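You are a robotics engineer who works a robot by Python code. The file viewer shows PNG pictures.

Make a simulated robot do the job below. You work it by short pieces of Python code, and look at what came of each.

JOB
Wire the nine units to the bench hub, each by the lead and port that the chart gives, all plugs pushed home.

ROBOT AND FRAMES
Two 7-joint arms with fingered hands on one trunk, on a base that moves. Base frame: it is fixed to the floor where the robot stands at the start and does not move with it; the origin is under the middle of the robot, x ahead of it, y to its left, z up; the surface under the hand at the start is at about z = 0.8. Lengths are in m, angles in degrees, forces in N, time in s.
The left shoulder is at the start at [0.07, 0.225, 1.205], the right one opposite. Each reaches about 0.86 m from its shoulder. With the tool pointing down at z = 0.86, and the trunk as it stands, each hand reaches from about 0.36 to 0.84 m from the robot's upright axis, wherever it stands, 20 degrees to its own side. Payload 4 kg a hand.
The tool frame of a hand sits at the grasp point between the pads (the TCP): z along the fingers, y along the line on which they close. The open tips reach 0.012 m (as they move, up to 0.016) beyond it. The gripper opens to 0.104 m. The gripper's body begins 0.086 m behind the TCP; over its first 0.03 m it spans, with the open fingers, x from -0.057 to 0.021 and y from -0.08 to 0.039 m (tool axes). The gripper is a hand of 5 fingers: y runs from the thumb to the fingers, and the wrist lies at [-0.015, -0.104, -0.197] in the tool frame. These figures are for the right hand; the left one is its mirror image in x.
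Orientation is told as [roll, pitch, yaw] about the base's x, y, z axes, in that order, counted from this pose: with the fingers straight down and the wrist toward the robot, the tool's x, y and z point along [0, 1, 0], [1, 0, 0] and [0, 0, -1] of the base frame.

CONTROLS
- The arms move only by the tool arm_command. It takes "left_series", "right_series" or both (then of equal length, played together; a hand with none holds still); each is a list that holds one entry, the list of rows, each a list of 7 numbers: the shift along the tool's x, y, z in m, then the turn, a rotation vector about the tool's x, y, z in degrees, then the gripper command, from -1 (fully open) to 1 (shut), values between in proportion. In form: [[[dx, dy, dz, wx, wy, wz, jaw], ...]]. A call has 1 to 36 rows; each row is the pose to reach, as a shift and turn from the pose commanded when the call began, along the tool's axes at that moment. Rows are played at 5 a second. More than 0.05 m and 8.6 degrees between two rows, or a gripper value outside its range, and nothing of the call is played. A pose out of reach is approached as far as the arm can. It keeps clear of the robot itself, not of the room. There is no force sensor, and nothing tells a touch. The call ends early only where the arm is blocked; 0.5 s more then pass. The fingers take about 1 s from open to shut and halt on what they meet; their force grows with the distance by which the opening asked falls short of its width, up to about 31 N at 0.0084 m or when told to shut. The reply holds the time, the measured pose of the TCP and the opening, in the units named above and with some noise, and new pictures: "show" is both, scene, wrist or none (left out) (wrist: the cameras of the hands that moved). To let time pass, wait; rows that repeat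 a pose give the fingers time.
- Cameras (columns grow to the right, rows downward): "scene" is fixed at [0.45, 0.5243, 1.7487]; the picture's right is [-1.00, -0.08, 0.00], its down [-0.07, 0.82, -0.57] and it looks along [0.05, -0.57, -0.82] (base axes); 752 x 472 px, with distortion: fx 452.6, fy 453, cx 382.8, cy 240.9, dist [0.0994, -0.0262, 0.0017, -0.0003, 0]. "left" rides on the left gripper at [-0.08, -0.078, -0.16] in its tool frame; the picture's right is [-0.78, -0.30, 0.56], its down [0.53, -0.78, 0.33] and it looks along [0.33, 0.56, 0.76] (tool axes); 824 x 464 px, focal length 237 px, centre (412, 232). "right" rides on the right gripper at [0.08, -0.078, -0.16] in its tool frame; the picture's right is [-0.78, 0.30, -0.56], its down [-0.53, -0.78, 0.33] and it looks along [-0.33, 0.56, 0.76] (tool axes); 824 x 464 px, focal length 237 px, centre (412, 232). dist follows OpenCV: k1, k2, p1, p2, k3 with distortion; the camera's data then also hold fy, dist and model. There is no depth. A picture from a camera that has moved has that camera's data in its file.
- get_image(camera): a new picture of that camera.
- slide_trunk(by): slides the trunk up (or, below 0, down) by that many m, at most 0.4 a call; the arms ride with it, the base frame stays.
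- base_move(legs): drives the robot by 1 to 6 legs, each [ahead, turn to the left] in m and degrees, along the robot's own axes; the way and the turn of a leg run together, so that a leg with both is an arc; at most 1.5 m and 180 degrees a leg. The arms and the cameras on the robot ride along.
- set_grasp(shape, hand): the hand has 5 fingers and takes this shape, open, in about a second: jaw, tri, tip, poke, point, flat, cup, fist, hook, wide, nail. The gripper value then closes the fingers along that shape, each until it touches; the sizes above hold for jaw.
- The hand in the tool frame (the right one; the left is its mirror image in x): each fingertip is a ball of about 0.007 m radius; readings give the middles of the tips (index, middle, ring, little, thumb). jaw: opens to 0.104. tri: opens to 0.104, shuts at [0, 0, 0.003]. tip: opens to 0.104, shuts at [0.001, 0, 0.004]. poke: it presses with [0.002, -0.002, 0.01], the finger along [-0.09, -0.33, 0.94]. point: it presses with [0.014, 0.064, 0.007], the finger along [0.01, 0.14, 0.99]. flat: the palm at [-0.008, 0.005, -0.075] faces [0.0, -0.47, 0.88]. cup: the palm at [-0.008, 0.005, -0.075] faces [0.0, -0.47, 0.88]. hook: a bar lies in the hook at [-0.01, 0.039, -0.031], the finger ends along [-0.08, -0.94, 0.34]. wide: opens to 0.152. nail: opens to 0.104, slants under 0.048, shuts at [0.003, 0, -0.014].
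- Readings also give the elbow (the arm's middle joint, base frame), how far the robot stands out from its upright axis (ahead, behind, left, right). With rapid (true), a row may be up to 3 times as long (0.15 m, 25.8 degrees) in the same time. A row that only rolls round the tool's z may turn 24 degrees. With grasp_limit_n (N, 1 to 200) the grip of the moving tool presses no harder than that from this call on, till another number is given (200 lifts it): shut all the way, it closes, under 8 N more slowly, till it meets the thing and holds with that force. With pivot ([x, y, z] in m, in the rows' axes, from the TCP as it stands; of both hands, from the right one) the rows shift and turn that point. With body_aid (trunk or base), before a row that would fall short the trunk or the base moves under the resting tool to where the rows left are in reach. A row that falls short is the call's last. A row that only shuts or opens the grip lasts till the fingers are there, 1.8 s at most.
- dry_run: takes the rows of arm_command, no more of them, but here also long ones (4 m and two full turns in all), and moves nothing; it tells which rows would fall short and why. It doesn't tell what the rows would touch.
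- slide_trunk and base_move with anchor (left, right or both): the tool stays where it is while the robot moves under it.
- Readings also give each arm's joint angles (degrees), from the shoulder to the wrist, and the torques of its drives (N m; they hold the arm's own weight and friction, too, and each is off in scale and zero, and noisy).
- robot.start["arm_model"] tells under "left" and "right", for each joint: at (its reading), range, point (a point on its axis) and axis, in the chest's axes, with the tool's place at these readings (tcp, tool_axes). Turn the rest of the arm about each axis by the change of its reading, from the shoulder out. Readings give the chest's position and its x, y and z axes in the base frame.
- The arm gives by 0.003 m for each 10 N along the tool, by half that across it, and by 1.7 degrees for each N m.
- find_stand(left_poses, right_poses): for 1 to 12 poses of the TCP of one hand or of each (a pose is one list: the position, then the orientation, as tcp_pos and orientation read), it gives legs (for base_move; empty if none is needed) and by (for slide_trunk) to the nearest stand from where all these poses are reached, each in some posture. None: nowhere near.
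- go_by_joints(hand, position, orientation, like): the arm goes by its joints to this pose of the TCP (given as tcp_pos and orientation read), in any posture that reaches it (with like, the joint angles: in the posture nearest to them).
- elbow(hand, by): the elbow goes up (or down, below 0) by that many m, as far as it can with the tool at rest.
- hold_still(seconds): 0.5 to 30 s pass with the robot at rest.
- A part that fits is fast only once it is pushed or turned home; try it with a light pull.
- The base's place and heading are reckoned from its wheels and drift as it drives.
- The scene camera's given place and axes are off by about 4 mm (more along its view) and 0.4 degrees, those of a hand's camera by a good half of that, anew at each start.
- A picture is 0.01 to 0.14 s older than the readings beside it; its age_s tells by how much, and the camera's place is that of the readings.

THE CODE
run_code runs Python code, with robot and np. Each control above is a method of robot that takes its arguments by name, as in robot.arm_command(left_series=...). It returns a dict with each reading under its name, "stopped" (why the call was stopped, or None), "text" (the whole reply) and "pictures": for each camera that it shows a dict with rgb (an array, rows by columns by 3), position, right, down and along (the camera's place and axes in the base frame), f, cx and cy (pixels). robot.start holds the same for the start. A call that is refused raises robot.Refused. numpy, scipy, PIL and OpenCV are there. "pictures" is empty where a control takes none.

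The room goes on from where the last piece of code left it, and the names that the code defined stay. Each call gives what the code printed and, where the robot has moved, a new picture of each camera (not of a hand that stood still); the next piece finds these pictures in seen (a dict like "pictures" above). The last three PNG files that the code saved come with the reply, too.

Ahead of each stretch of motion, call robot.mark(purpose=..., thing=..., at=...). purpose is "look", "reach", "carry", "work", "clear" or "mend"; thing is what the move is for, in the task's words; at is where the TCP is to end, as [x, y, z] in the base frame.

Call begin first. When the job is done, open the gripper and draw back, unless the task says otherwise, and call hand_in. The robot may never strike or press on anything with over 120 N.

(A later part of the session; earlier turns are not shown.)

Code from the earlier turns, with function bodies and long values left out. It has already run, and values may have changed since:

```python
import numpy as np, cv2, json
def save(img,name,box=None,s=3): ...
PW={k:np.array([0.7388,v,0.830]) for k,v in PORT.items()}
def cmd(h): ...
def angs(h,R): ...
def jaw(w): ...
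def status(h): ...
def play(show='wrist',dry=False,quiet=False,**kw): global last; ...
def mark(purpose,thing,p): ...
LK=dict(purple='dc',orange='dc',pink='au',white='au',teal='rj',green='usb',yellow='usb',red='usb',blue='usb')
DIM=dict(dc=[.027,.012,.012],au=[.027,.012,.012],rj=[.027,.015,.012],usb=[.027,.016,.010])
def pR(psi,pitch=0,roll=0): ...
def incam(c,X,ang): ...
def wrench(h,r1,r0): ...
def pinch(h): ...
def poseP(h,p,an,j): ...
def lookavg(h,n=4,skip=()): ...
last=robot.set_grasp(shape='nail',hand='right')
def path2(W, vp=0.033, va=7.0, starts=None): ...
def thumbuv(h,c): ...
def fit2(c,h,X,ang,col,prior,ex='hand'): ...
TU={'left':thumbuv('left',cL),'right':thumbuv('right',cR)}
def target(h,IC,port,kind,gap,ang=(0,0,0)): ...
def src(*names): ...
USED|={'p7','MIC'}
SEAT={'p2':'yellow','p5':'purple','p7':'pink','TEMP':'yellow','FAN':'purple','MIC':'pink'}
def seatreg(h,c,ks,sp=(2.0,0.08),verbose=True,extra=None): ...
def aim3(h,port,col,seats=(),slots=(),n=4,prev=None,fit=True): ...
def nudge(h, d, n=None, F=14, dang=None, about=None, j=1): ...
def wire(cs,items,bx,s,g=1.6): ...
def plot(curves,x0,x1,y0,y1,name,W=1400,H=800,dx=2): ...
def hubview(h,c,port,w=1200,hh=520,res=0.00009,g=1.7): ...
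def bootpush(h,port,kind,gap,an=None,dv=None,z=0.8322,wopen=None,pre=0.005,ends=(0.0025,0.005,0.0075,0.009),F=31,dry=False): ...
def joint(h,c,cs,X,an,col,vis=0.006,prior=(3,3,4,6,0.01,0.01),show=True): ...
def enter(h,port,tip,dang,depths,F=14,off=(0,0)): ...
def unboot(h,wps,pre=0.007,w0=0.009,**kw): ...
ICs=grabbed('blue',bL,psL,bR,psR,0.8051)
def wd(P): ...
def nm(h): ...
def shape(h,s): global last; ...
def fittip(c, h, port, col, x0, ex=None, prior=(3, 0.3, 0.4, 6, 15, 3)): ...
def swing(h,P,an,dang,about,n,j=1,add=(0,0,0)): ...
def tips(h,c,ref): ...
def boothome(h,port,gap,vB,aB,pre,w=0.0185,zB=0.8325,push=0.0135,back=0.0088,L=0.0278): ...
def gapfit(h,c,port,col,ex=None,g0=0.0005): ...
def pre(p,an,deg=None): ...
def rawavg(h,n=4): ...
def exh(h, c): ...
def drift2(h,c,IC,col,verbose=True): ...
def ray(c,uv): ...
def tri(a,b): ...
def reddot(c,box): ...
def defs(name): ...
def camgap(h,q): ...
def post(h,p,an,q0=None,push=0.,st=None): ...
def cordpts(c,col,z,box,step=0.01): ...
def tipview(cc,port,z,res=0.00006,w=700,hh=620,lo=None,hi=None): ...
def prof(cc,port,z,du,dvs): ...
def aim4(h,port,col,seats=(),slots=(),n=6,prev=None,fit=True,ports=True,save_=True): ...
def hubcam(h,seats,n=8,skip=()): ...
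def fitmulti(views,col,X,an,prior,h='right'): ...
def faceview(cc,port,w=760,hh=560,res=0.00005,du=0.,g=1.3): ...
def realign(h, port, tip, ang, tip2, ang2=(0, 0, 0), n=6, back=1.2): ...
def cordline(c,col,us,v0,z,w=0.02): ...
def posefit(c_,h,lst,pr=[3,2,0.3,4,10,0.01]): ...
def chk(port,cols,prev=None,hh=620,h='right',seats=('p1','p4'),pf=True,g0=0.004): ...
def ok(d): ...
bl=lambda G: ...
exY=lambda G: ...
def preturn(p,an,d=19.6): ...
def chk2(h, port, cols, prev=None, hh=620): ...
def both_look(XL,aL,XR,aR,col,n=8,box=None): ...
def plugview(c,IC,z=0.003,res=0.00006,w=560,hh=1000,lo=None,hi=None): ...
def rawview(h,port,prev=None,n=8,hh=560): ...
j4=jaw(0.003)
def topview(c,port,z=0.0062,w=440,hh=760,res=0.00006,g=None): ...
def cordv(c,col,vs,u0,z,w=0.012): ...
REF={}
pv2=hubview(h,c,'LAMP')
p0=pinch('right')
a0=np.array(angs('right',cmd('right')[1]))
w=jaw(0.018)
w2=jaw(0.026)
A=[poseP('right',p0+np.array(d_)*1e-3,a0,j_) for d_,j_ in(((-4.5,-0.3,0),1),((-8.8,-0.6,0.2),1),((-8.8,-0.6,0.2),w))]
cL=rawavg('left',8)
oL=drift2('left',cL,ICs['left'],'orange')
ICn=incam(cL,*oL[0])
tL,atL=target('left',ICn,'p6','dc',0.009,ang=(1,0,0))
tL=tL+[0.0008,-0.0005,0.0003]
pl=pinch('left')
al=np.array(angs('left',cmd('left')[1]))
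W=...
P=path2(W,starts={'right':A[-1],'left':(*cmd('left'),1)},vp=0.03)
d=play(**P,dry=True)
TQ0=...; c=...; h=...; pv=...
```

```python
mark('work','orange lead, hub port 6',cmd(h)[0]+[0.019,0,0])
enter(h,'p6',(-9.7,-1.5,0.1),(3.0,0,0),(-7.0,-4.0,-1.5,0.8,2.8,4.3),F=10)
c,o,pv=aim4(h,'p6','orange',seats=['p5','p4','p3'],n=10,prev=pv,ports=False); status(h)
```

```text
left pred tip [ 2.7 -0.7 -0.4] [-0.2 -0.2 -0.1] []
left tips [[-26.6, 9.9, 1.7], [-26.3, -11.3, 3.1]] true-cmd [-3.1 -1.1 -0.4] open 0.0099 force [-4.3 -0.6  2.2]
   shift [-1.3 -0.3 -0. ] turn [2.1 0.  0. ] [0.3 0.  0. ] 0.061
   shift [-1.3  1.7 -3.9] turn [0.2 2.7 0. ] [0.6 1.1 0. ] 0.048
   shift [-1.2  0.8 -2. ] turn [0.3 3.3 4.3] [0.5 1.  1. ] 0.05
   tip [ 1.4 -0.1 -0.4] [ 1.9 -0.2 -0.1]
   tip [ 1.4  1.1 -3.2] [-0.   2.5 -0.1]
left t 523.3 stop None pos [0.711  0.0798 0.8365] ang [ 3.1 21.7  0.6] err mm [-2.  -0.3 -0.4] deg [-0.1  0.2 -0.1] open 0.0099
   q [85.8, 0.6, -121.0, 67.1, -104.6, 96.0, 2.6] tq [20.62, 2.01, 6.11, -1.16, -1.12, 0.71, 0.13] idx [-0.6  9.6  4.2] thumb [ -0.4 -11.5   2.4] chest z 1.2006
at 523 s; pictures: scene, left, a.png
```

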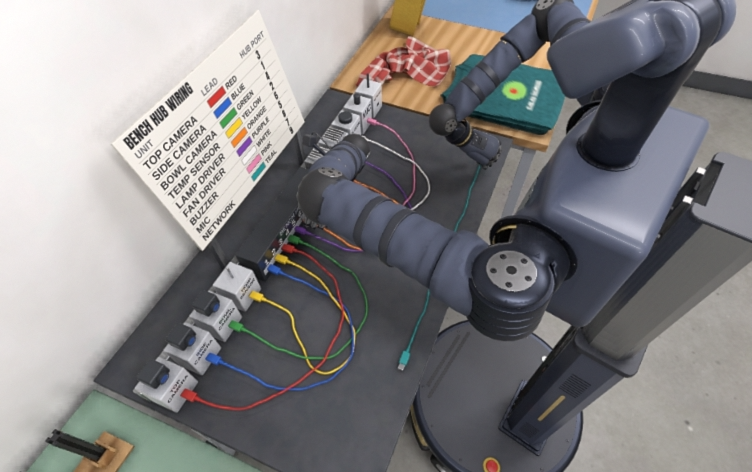

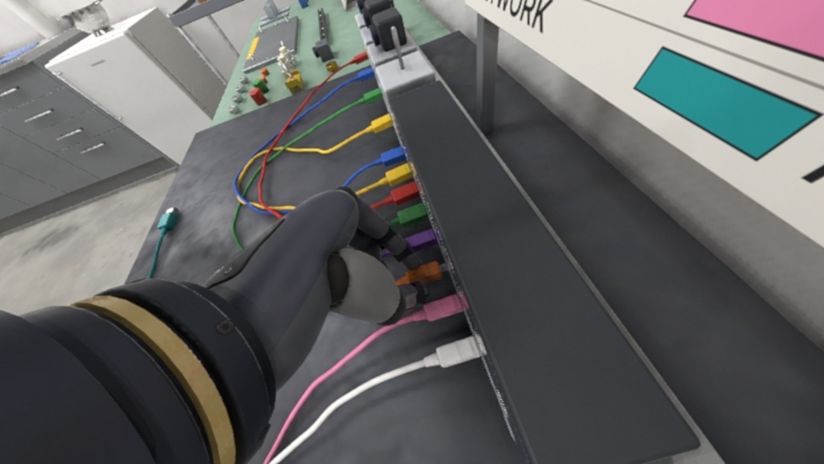

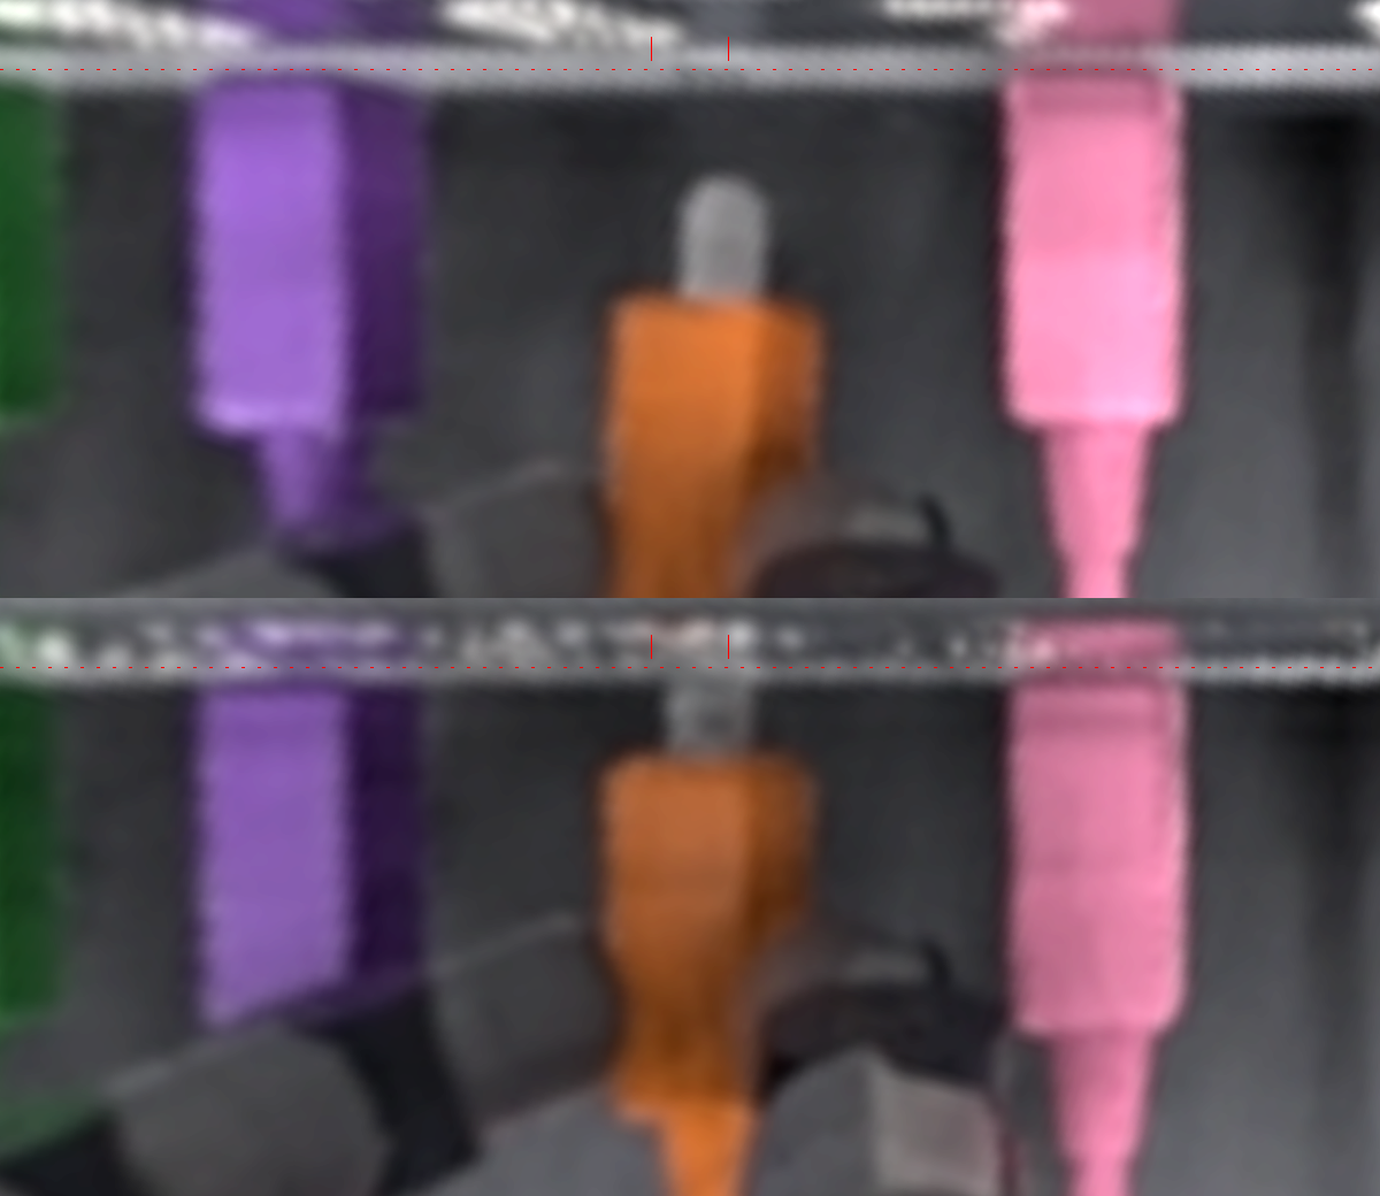

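```python
h='left'; status(h)
print(wrench(h,last,TQ0) if 'TQ0' in globals() else None)
c,pv=rawview(h,'p6' if 'p6' in PW else 6,hh=620)
print(list(PW.keys()))
print(SEAT,USED)
```

```text
left t 523.3 stop None pos [0.711  0.0798 0.8365] ang [ 3.1 21.7  0.6] err mm [-2.  -0.3 -0.4] deg [-0.1  0.2 -0.1] open 0.0099
   q [85.8, 0.6, -121.0, 67.1, -104.6, 96.0, 2.6] tq [20.62, 2.01, 6.11, -1.16, -1.12, 0.71, 0.13] idx [-0.6  9.6  4.2] thumb [ -0.4 -11.5   2.4] chest z 1.2006
(array([-4.3, -0.6,  2.2]), array([0.6, 0.5, 0.9]))
left tips [[-26.0, 11.7, 1.3], [-25.7, -9.5, 2.7]] true-cmd [-2.5  0.7 -0.9] open 0.0099 force [-4.3 -0.6  2.2]
['p1', 'p2', 'p3', 'p4', 'p5', 'p6', 'p7', 'p8', 'p9', 'TEMP', 'BOWL', 'SIDE', 'TOP', 'LAMP', 'FAN', 'BUZZ', 'MIC', 'NET']
{'p5': 'purple', 'p7': 'pink', 'TEMP': 'yellow', 'FAN': 'purple', 'MIC': 'pink', 'p4': 'green', 'BOWL': 'green', 'p1': 'blue', 'SIDE': 'blue', 'TOP': 'red', 'p3': 'red', 'p2': 'yellow', 'p8': 'white', 'BUZZ': 'white', 'LAMP': 'orange'} {'TEMP', 'TOP', 'p2', 'MIC', 'p3', 'BOWL', 'p1', 'SIDE', 'p8', 'BUZZ', 'LAMP', 'p7', 'FAN', 'p5', 'p4'}
at 523 s; pictures: a.png
```

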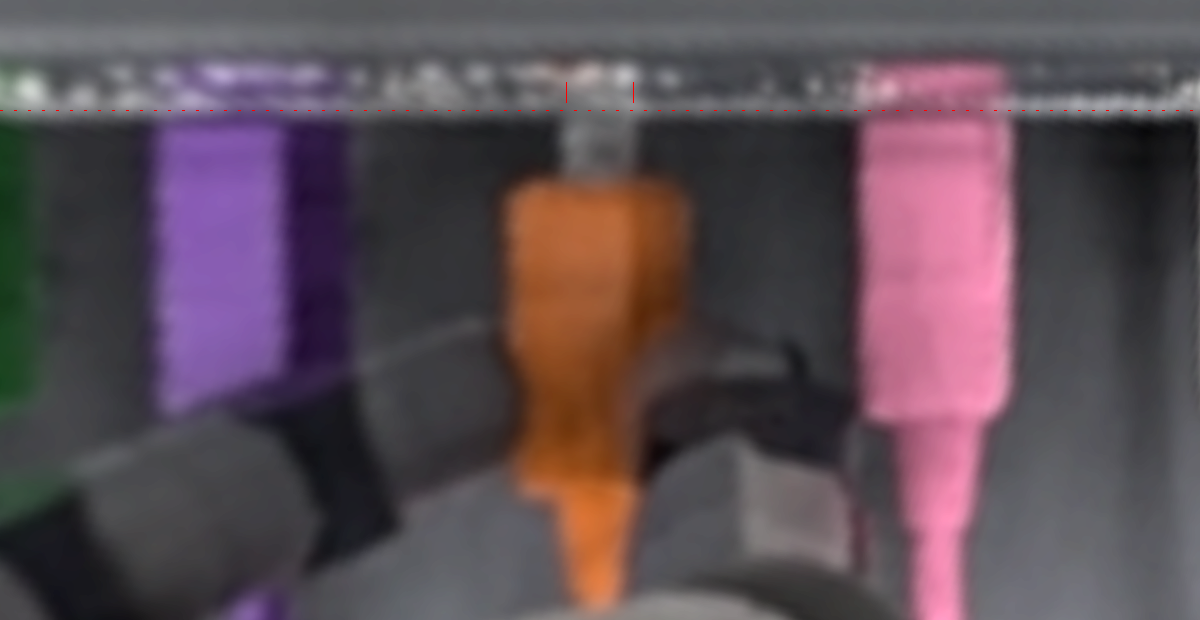

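```python
mark('work','orange lead, plug at hub port 6',cmd(h)[0]+np.array([0.0145,0,0]))
nudge(h,(4.5,0.7,0.4),F=12,dang=(0.7,0,0))
c,pv=rawview(h,'p6',prev=pv,hh=620)
```

```text
left tips [[-23.4, 12.7, 4.4], [-25.2, -8.9, 3.8]] true-cmd [-4.7 -0.1  0.2] open 0.0103 force [-7.5 -0.3  2.1]
at 524 s; pictures: scene, a.png
```

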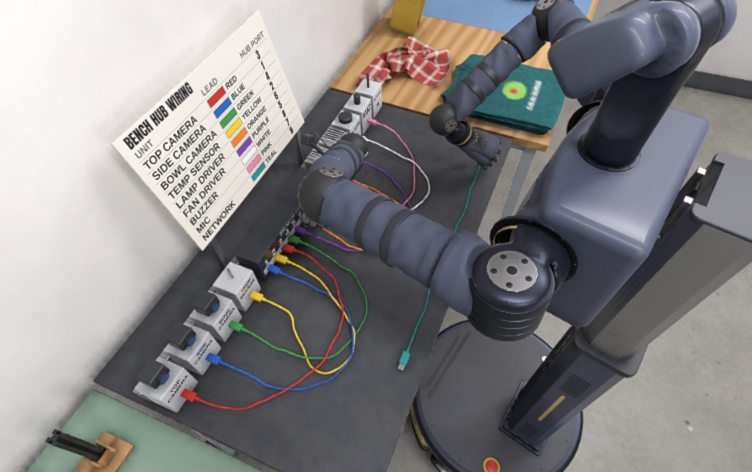

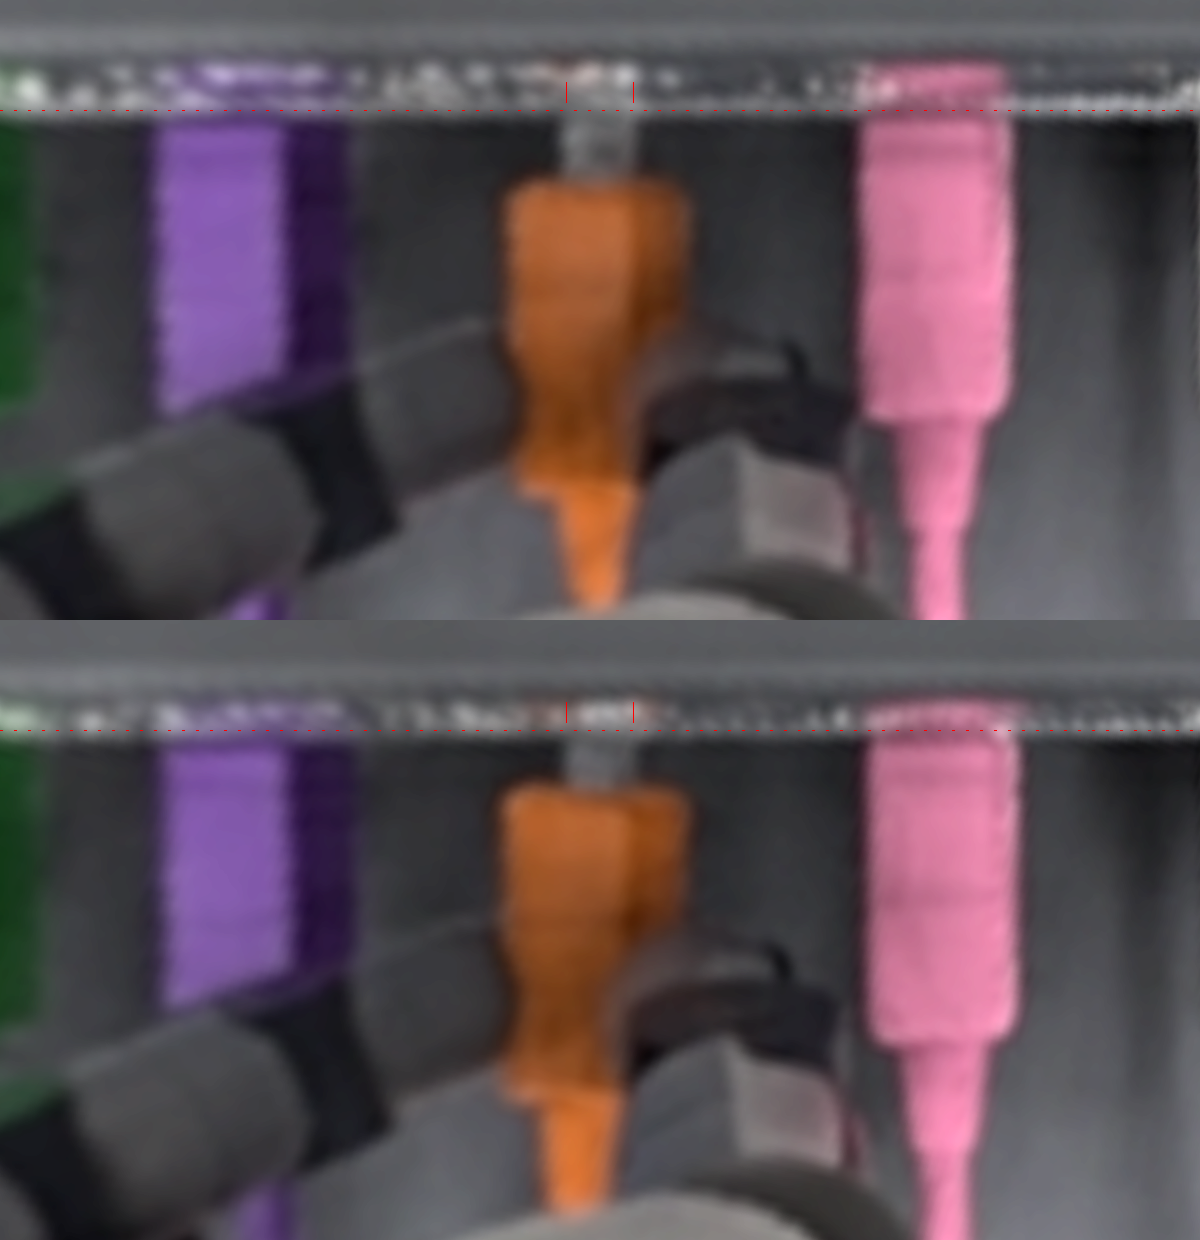

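```python
nudge(h,(4,0,0.0),F=16,dang=(0.7,0,0))
c,pv=rawview(h,'p6',prev=pv,hh=620)
```

```text
left tips [[-17.0, 11.5, 4.5], [-24.0, -7.1, 3.3]] true-cmd [-6.4 -0.2  0.7] open 0.0085 force [-12.8   1.2   4.7]
at 525 s; pictures: scene, a.png
```

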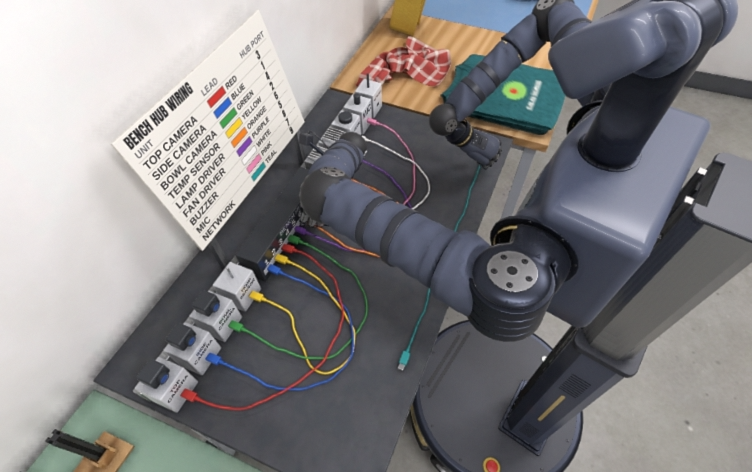

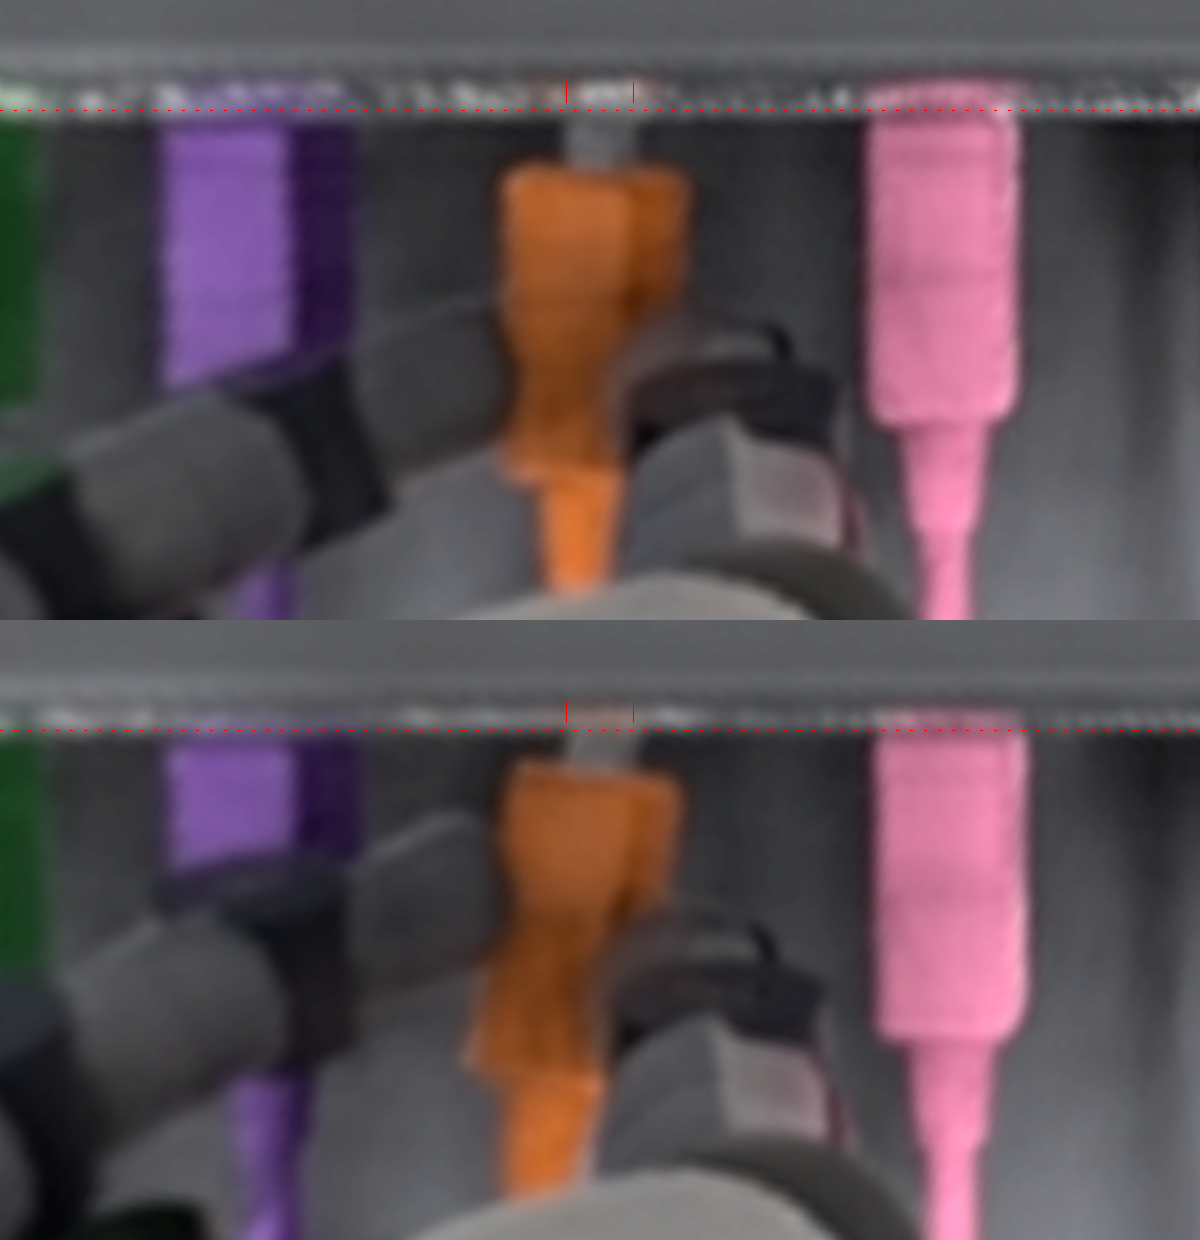

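```python
status(h)
c=rawavg(h,8)
print(type(c), list(c.keys()) if isinstance(c,dict) else None)
im=np.clip(c['rgb'].astype(float)*1.3,0,255).astype(np.uint8)
crop=im[200:340,340:520]
save(cv2.resize(crop,None,fx=7,fy=7,interpolation=cv2.INTER_CUBIC),'a.png',s=1)
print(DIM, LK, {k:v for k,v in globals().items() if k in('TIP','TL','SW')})
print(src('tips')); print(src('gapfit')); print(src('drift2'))
```

```text
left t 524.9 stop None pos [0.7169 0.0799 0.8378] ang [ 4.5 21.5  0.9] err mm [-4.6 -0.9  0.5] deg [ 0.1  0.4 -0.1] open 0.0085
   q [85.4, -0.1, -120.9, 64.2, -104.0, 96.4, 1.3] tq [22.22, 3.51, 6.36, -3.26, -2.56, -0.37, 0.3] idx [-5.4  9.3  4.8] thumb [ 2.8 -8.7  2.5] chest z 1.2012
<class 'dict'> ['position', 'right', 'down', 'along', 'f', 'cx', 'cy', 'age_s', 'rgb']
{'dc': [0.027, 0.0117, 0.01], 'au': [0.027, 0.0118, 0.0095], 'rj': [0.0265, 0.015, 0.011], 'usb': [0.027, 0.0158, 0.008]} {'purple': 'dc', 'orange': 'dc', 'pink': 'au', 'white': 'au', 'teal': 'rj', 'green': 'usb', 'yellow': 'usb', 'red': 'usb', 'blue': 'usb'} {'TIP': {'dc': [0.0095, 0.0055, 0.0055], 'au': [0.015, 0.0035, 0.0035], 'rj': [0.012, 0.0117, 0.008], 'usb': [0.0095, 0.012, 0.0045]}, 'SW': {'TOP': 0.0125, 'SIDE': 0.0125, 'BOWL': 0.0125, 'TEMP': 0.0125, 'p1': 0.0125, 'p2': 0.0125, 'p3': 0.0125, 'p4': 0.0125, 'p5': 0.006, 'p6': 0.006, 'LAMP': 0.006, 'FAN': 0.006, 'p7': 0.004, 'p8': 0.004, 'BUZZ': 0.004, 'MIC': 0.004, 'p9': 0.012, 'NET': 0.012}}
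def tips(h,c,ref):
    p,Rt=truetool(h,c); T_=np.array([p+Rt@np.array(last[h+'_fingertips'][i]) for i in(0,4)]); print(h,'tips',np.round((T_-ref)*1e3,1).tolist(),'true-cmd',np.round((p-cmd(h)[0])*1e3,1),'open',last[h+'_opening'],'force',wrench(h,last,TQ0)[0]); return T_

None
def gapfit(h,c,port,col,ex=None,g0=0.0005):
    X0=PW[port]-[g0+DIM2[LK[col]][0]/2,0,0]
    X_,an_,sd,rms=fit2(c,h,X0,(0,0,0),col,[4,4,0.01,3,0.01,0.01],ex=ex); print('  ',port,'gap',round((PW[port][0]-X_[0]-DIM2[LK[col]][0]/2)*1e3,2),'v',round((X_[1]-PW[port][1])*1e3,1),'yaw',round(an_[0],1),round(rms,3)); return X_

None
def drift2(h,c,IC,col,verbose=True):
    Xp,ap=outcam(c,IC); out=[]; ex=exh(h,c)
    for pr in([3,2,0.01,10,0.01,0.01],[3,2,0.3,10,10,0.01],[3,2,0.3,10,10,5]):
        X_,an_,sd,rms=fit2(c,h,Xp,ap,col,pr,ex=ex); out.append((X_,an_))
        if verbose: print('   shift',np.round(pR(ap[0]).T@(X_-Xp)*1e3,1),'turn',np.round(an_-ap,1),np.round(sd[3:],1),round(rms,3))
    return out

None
at 525 s; pictures: a.png
```

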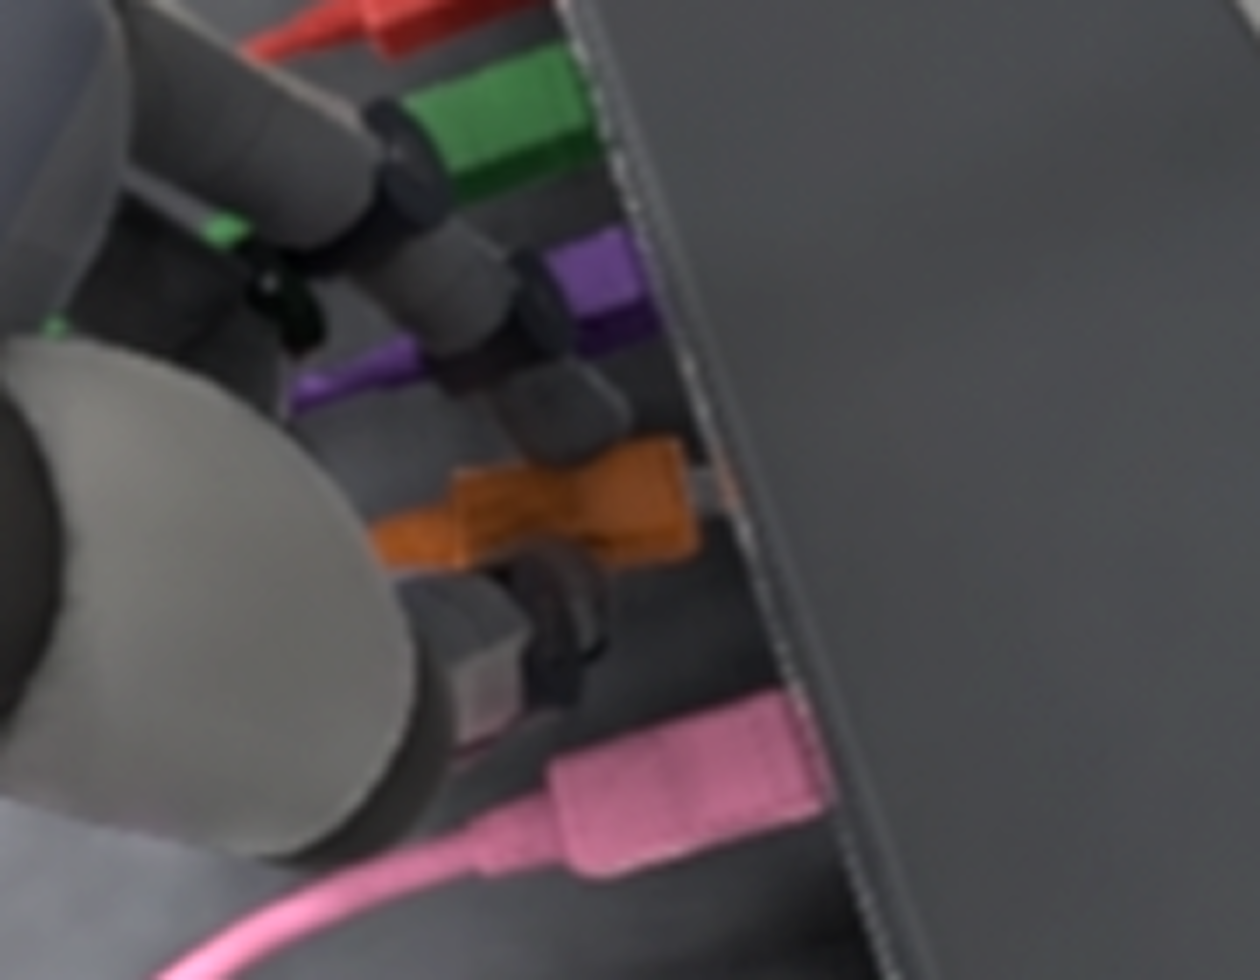

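```python
p0,R0=cmd(h); jo=jaw(0.017); D=pR(-1.4,0,0)
mark('mend','orange lead, plug at hub port 6',p0+np.array([-0.0135,-0.001,-0.002]))
mm=lambda *a: np.array(a,float)*1e-3
S=[(p0+mm(-3,-0.7,0),R0,1),(p0+mm(-6,-1.2,0),R0,1),(p0+mm(-6,-1.2,0),R0,jo),(p0+mm(-9.5,-1.0,-1),D@R0,jo),(p0+mm(-13,-0.8,-2),D@R0,jo)]
play(left=S,grasp_limit_n=16,quiet=True)
c,pv=rawview(h,'p6',prev=pv,hh=620)
```

```text
left tips [[-28.5, 15.9, 1.9], [-29.1, -15.0, 1.4]] true-cmd [-0.9  0.3  0.7] open 0.0162 force [ 0.7 -0.2  1. ]
at 527 s; pictures: scene, left, a.png
```

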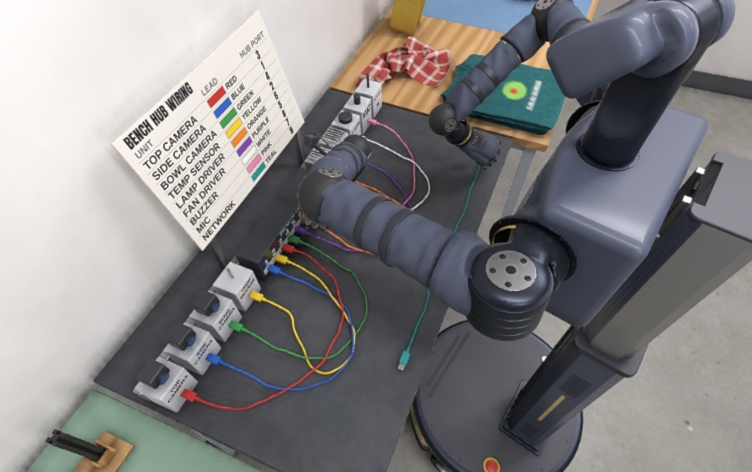

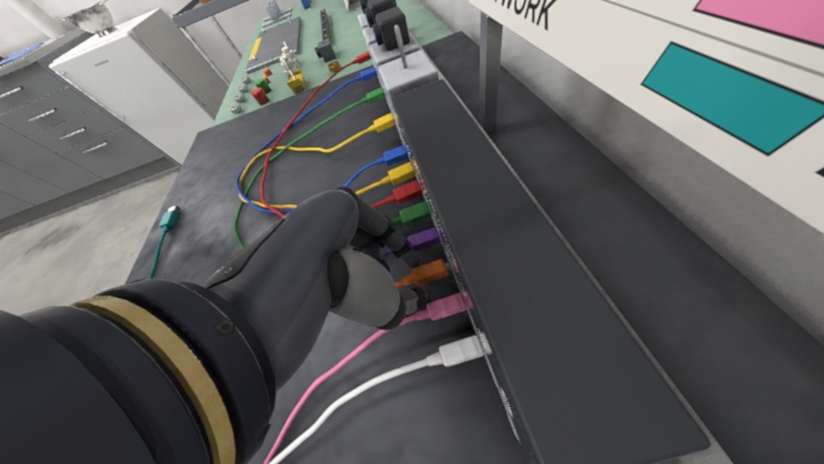

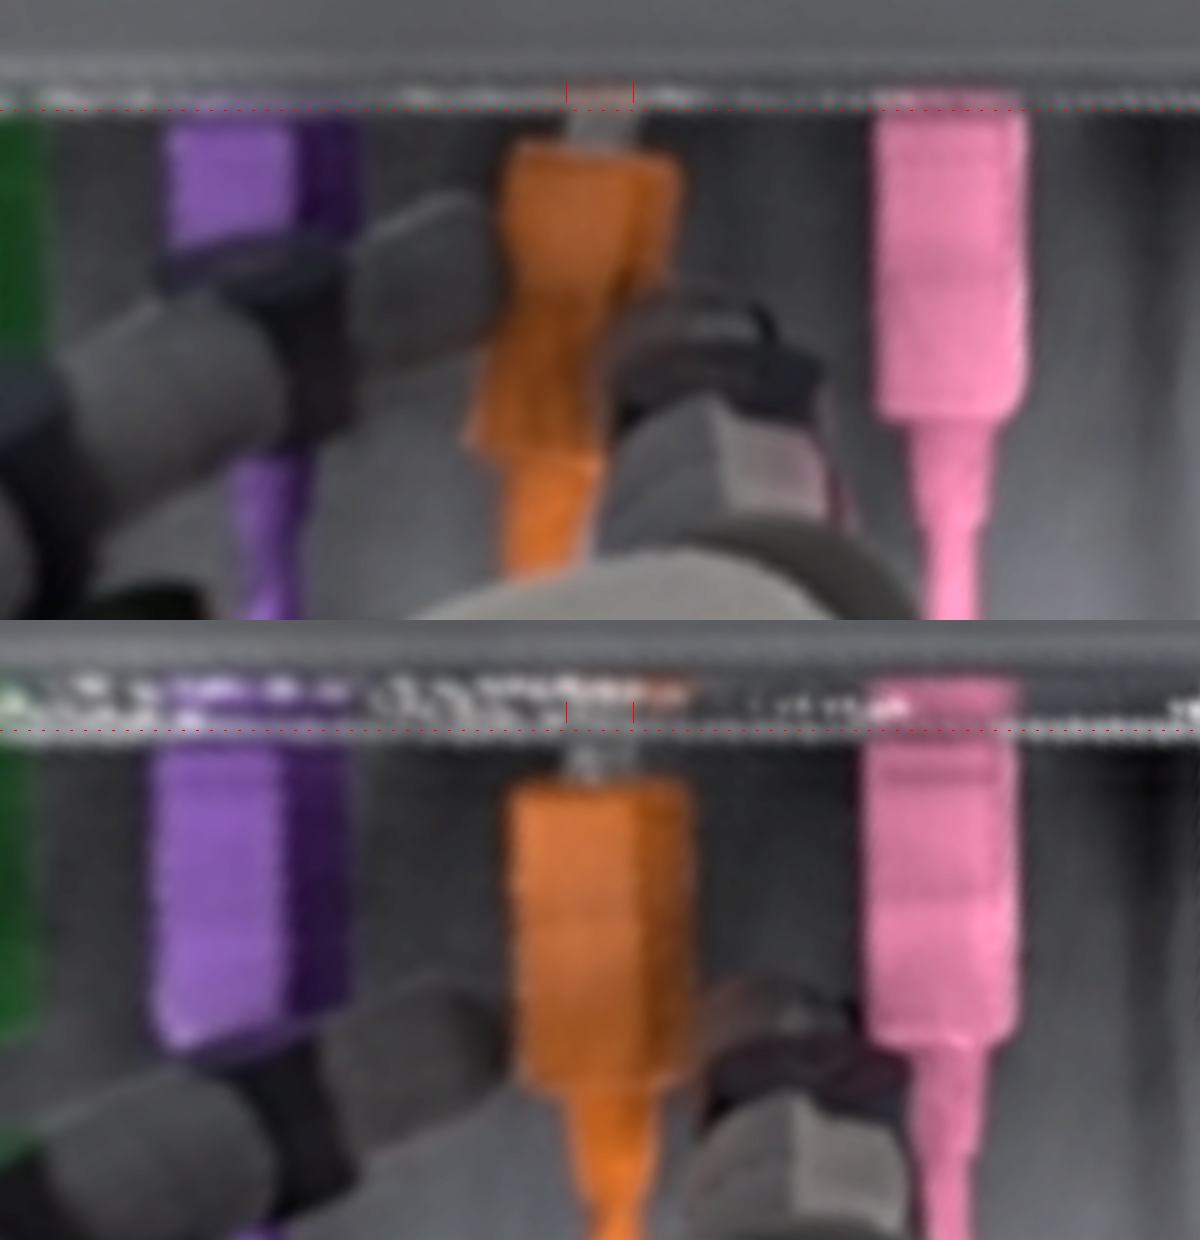

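```python
c=lookavg(h,8,skip=('p6',)) if False else hubcam(h,[('p5','purple'),('p7','pink')],8,('p6',)) if False else rawavg(h,8)
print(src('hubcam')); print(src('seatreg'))
e_=exh(h,c)
for pt,cl in(('p5','purple'),('p7','pink')): gapfit(h,c,pt,cl,e_)
X0=gapfit(h,c,'p6','orange',e_,g0=0.004)
for pr in([3,3,1,4,6,0.01],[3,3,0.3,4,6,0.01]):
    X_,an_,sd,rms=fit2(c,h,X0,(0,0,0),'orange',pr,ex=e_); print(np.round((X_-PW['p6'])*1e3,1),np.round(an_,1),np.round(sd,2),rms)
for pt,cl in(('p5','purple'),('p7','pink')):
    X_,an_,sd,rms=fit2(c,h,PW[pt]-[0.014,0,0],(0,0,0),cl,[3,3,1,4,6,0.01],ex=e_); print(pt,np.round((X_-PW[pt])*1e3,1),np.round(an_,1),np.round(sd,2),rms)
```

```text
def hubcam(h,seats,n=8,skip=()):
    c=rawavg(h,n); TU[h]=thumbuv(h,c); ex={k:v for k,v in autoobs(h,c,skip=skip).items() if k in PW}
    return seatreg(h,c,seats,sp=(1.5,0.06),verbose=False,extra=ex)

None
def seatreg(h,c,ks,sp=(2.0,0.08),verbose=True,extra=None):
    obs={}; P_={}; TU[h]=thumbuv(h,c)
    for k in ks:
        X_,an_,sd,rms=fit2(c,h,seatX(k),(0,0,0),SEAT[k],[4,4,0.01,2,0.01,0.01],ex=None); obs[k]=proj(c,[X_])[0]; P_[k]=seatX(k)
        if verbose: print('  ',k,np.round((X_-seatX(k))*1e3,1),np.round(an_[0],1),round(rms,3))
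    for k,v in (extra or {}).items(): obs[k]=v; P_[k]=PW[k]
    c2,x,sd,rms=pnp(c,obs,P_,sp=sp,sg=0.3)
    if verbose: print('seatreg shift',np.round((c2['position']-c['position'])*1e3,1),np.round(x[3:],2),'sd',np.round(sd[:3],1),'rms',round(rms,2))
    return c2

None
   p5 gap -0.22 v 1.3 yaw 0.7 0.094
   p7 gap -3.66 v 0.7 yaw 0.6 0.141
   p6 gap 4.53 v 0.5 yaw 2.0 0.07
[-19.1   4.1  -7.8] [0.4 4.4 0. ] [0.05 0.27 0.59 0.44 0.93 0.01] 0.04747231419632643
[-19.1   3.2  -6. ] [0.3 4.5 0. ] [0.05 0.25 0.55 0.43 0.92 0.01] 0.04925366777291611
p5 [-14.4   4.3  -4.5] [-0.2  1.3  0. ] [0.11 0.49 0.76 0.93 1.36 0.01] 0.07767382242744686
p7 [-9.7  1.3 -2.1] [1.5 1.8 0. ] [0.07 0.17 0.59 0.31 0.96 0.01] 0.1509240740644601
at 527 s; pictures: none, as the robot has not moved
```

```python
p0,R0=cmd(h)
S=[(p0+mm(-0.8,-0.4,-1.6),R0,jo),(p0+mm(-0.8,-0.4,-1.6),R0,j4)]
play(left=S,grasp_limit_n=31,quiet=True)
c,pv=rawview(h,'p6',prev=pv,hh=620)
```

```text
left tips [[-28.0, 11.0, -1.4], [-28.2, -10.7, -0.8]] true-cmd [ 1.1 -0.  -0.8] open 0.0078 force [ 0.3 -0.1  1.6]
at 528 s; pictures: scene, left, a.png
```

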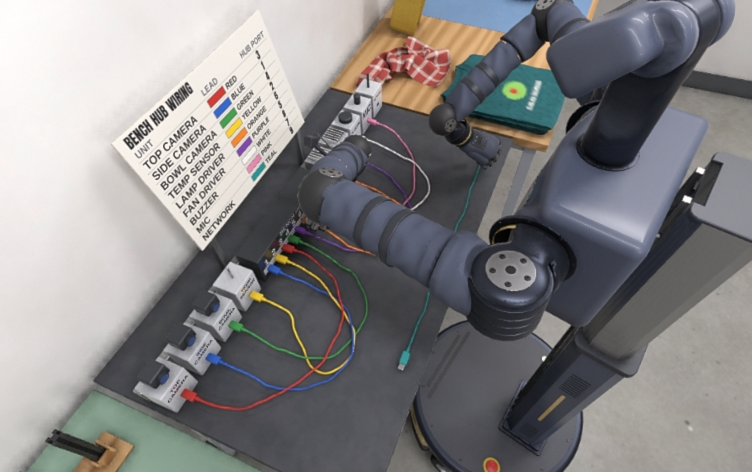

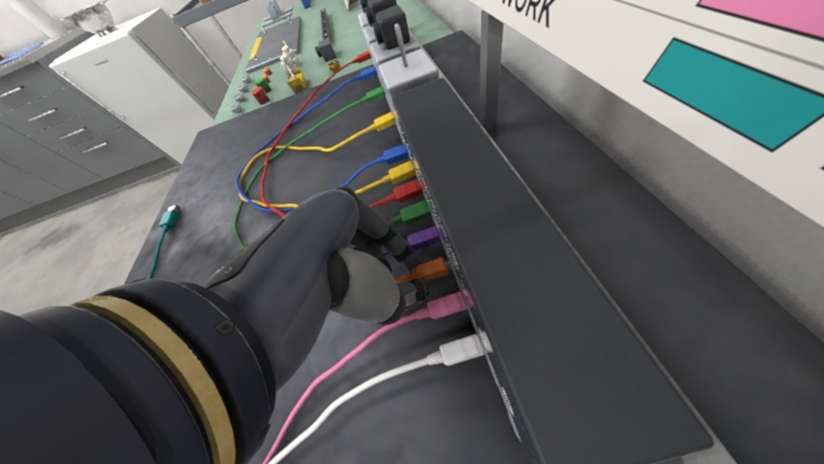

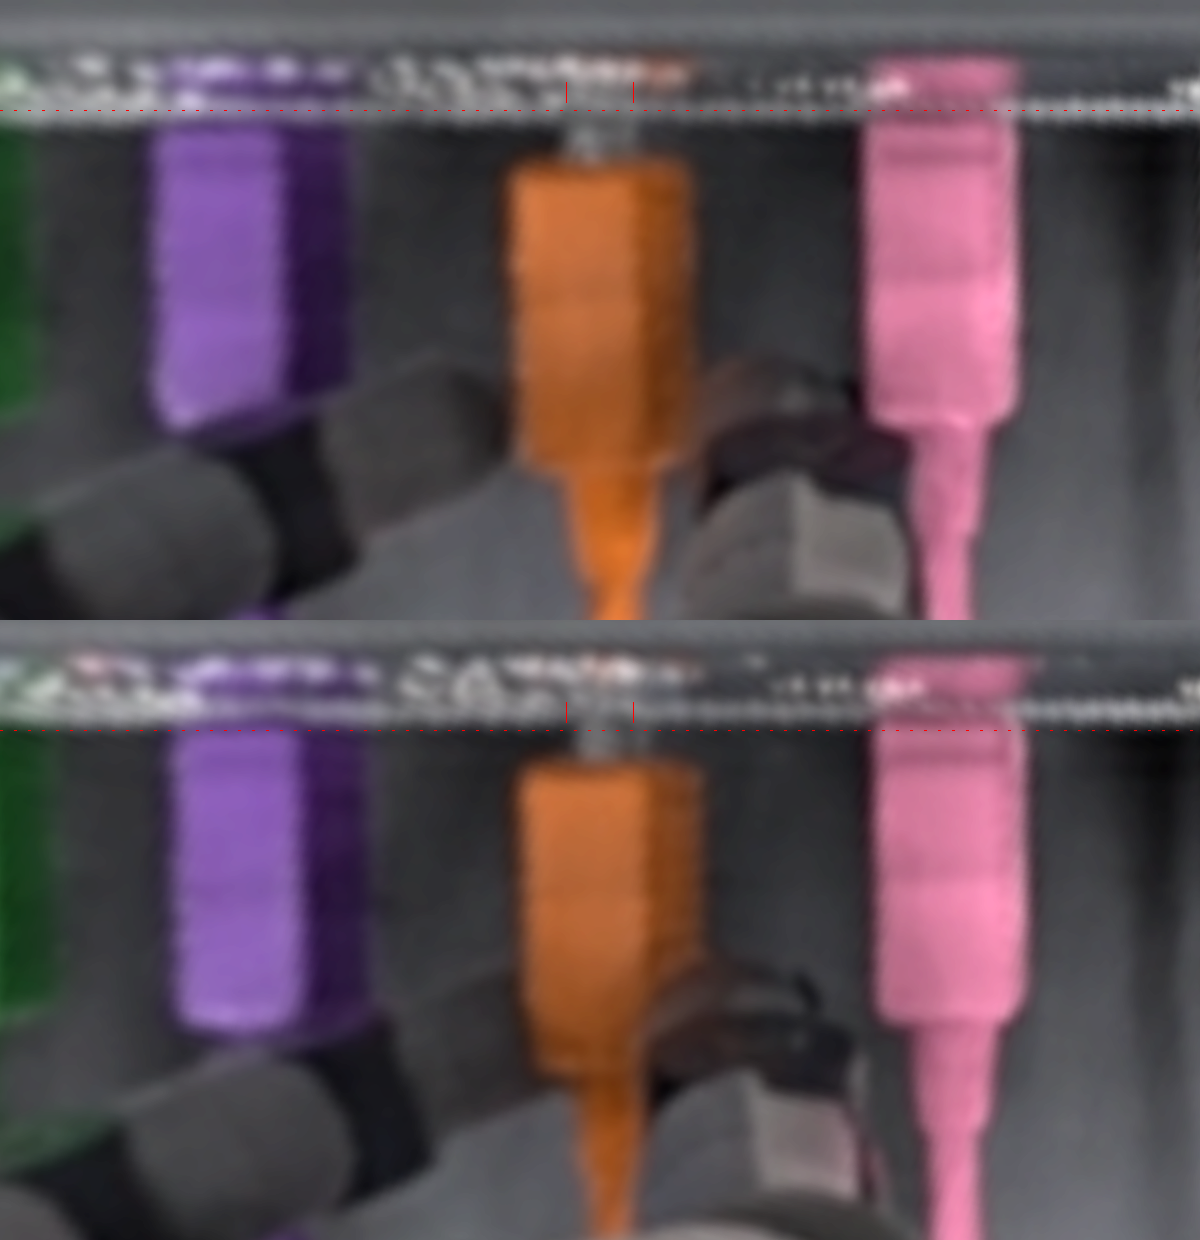

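```python
mark('work','orange lead, plug at hub port 6',cmd(h)[0]+mm(11.5,0.6,1.4))
nudge(h,(11.5,0.6,1.4),F=31,j=j4)
c,pv=rawview(h,'p6',prev=pv,hh=620)
```

```text
left tips [[-21.1, 10.2, 1.8], [-28.6, -10.7, 0.9]] true-cmd [-7.  -2.2 -0.2] open 0.0078 force [-13.2   2.    2.3]
at 530 s; pictures: scene, left, a.png
```

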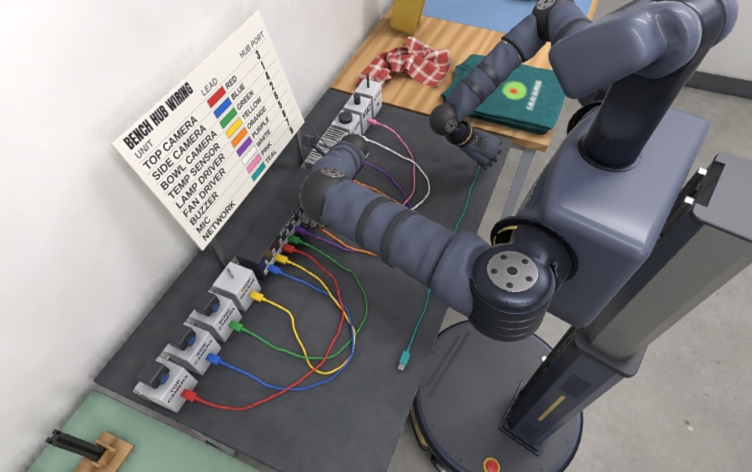

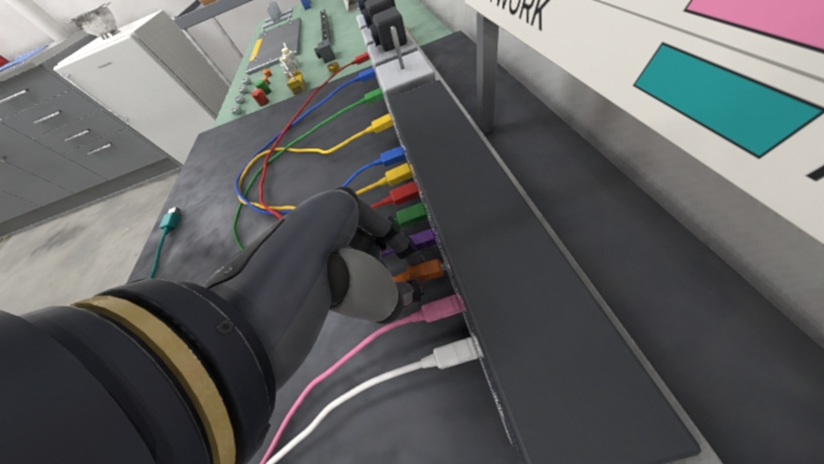

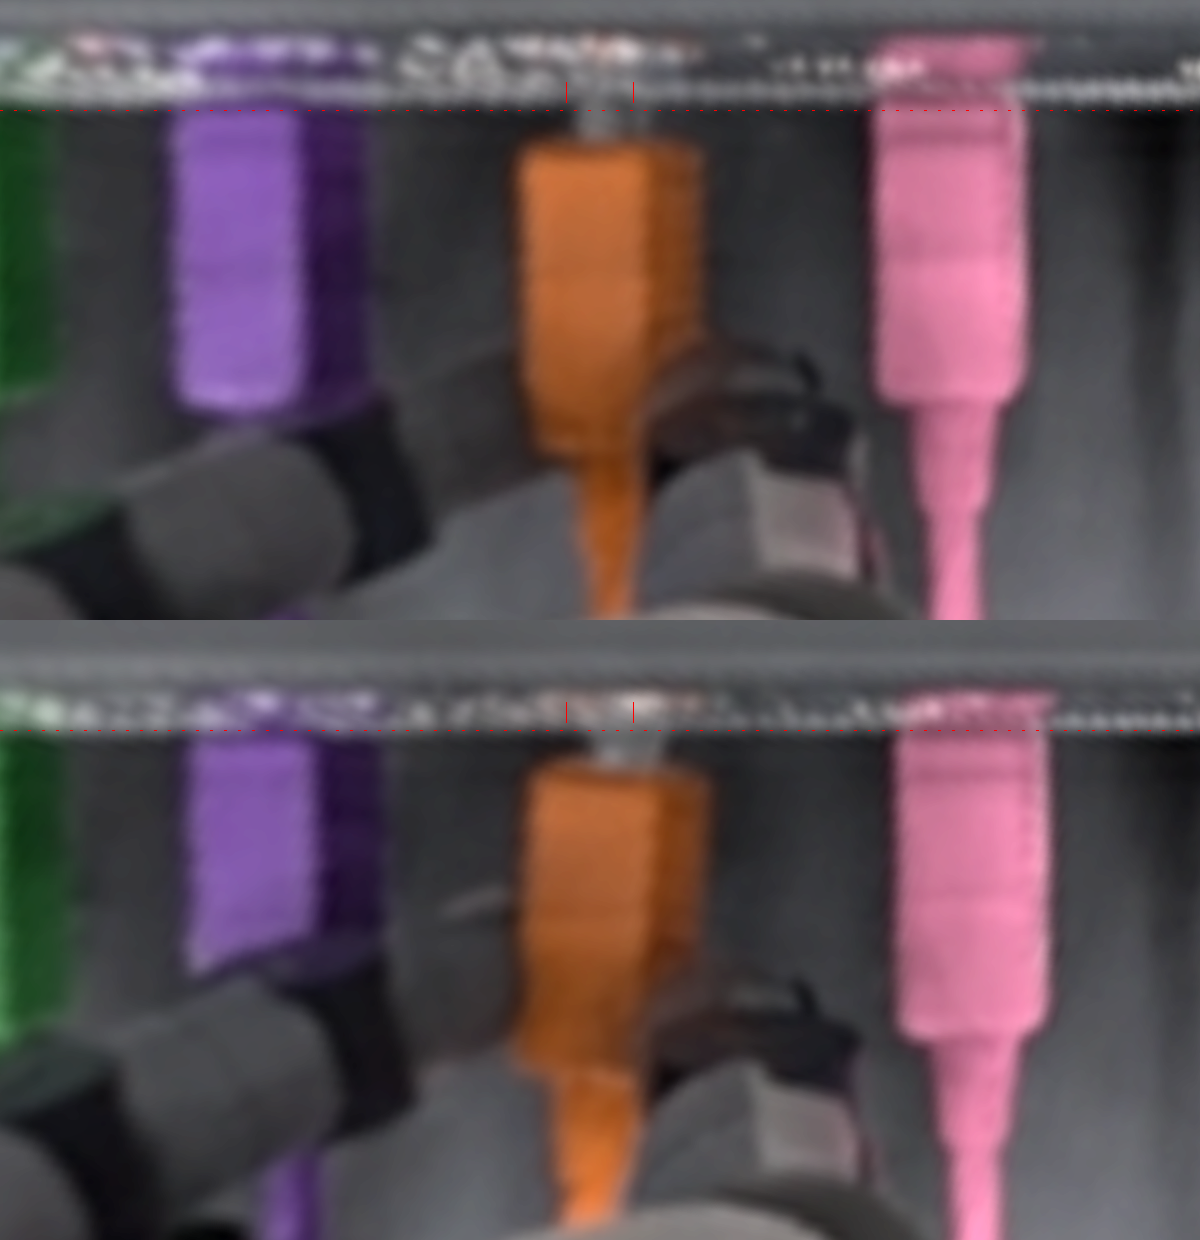

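```python
nudge(h,(2.5,-1.8,0.0),n=3,F=31,j=j4,dang=(2,0,0))
c,pv=rawview(h,'p6',prev=pv,hh=620)
```

```text
left tips [[-19.3, 10.1, 1.9], [-23.0, -9.4, 1.3]] true-cmd [-6.2 -0.2 -0.1] open 0.0078 force [-10.5   1.6   3. ]
at 531 s; pictures: scene, left, a.png
```

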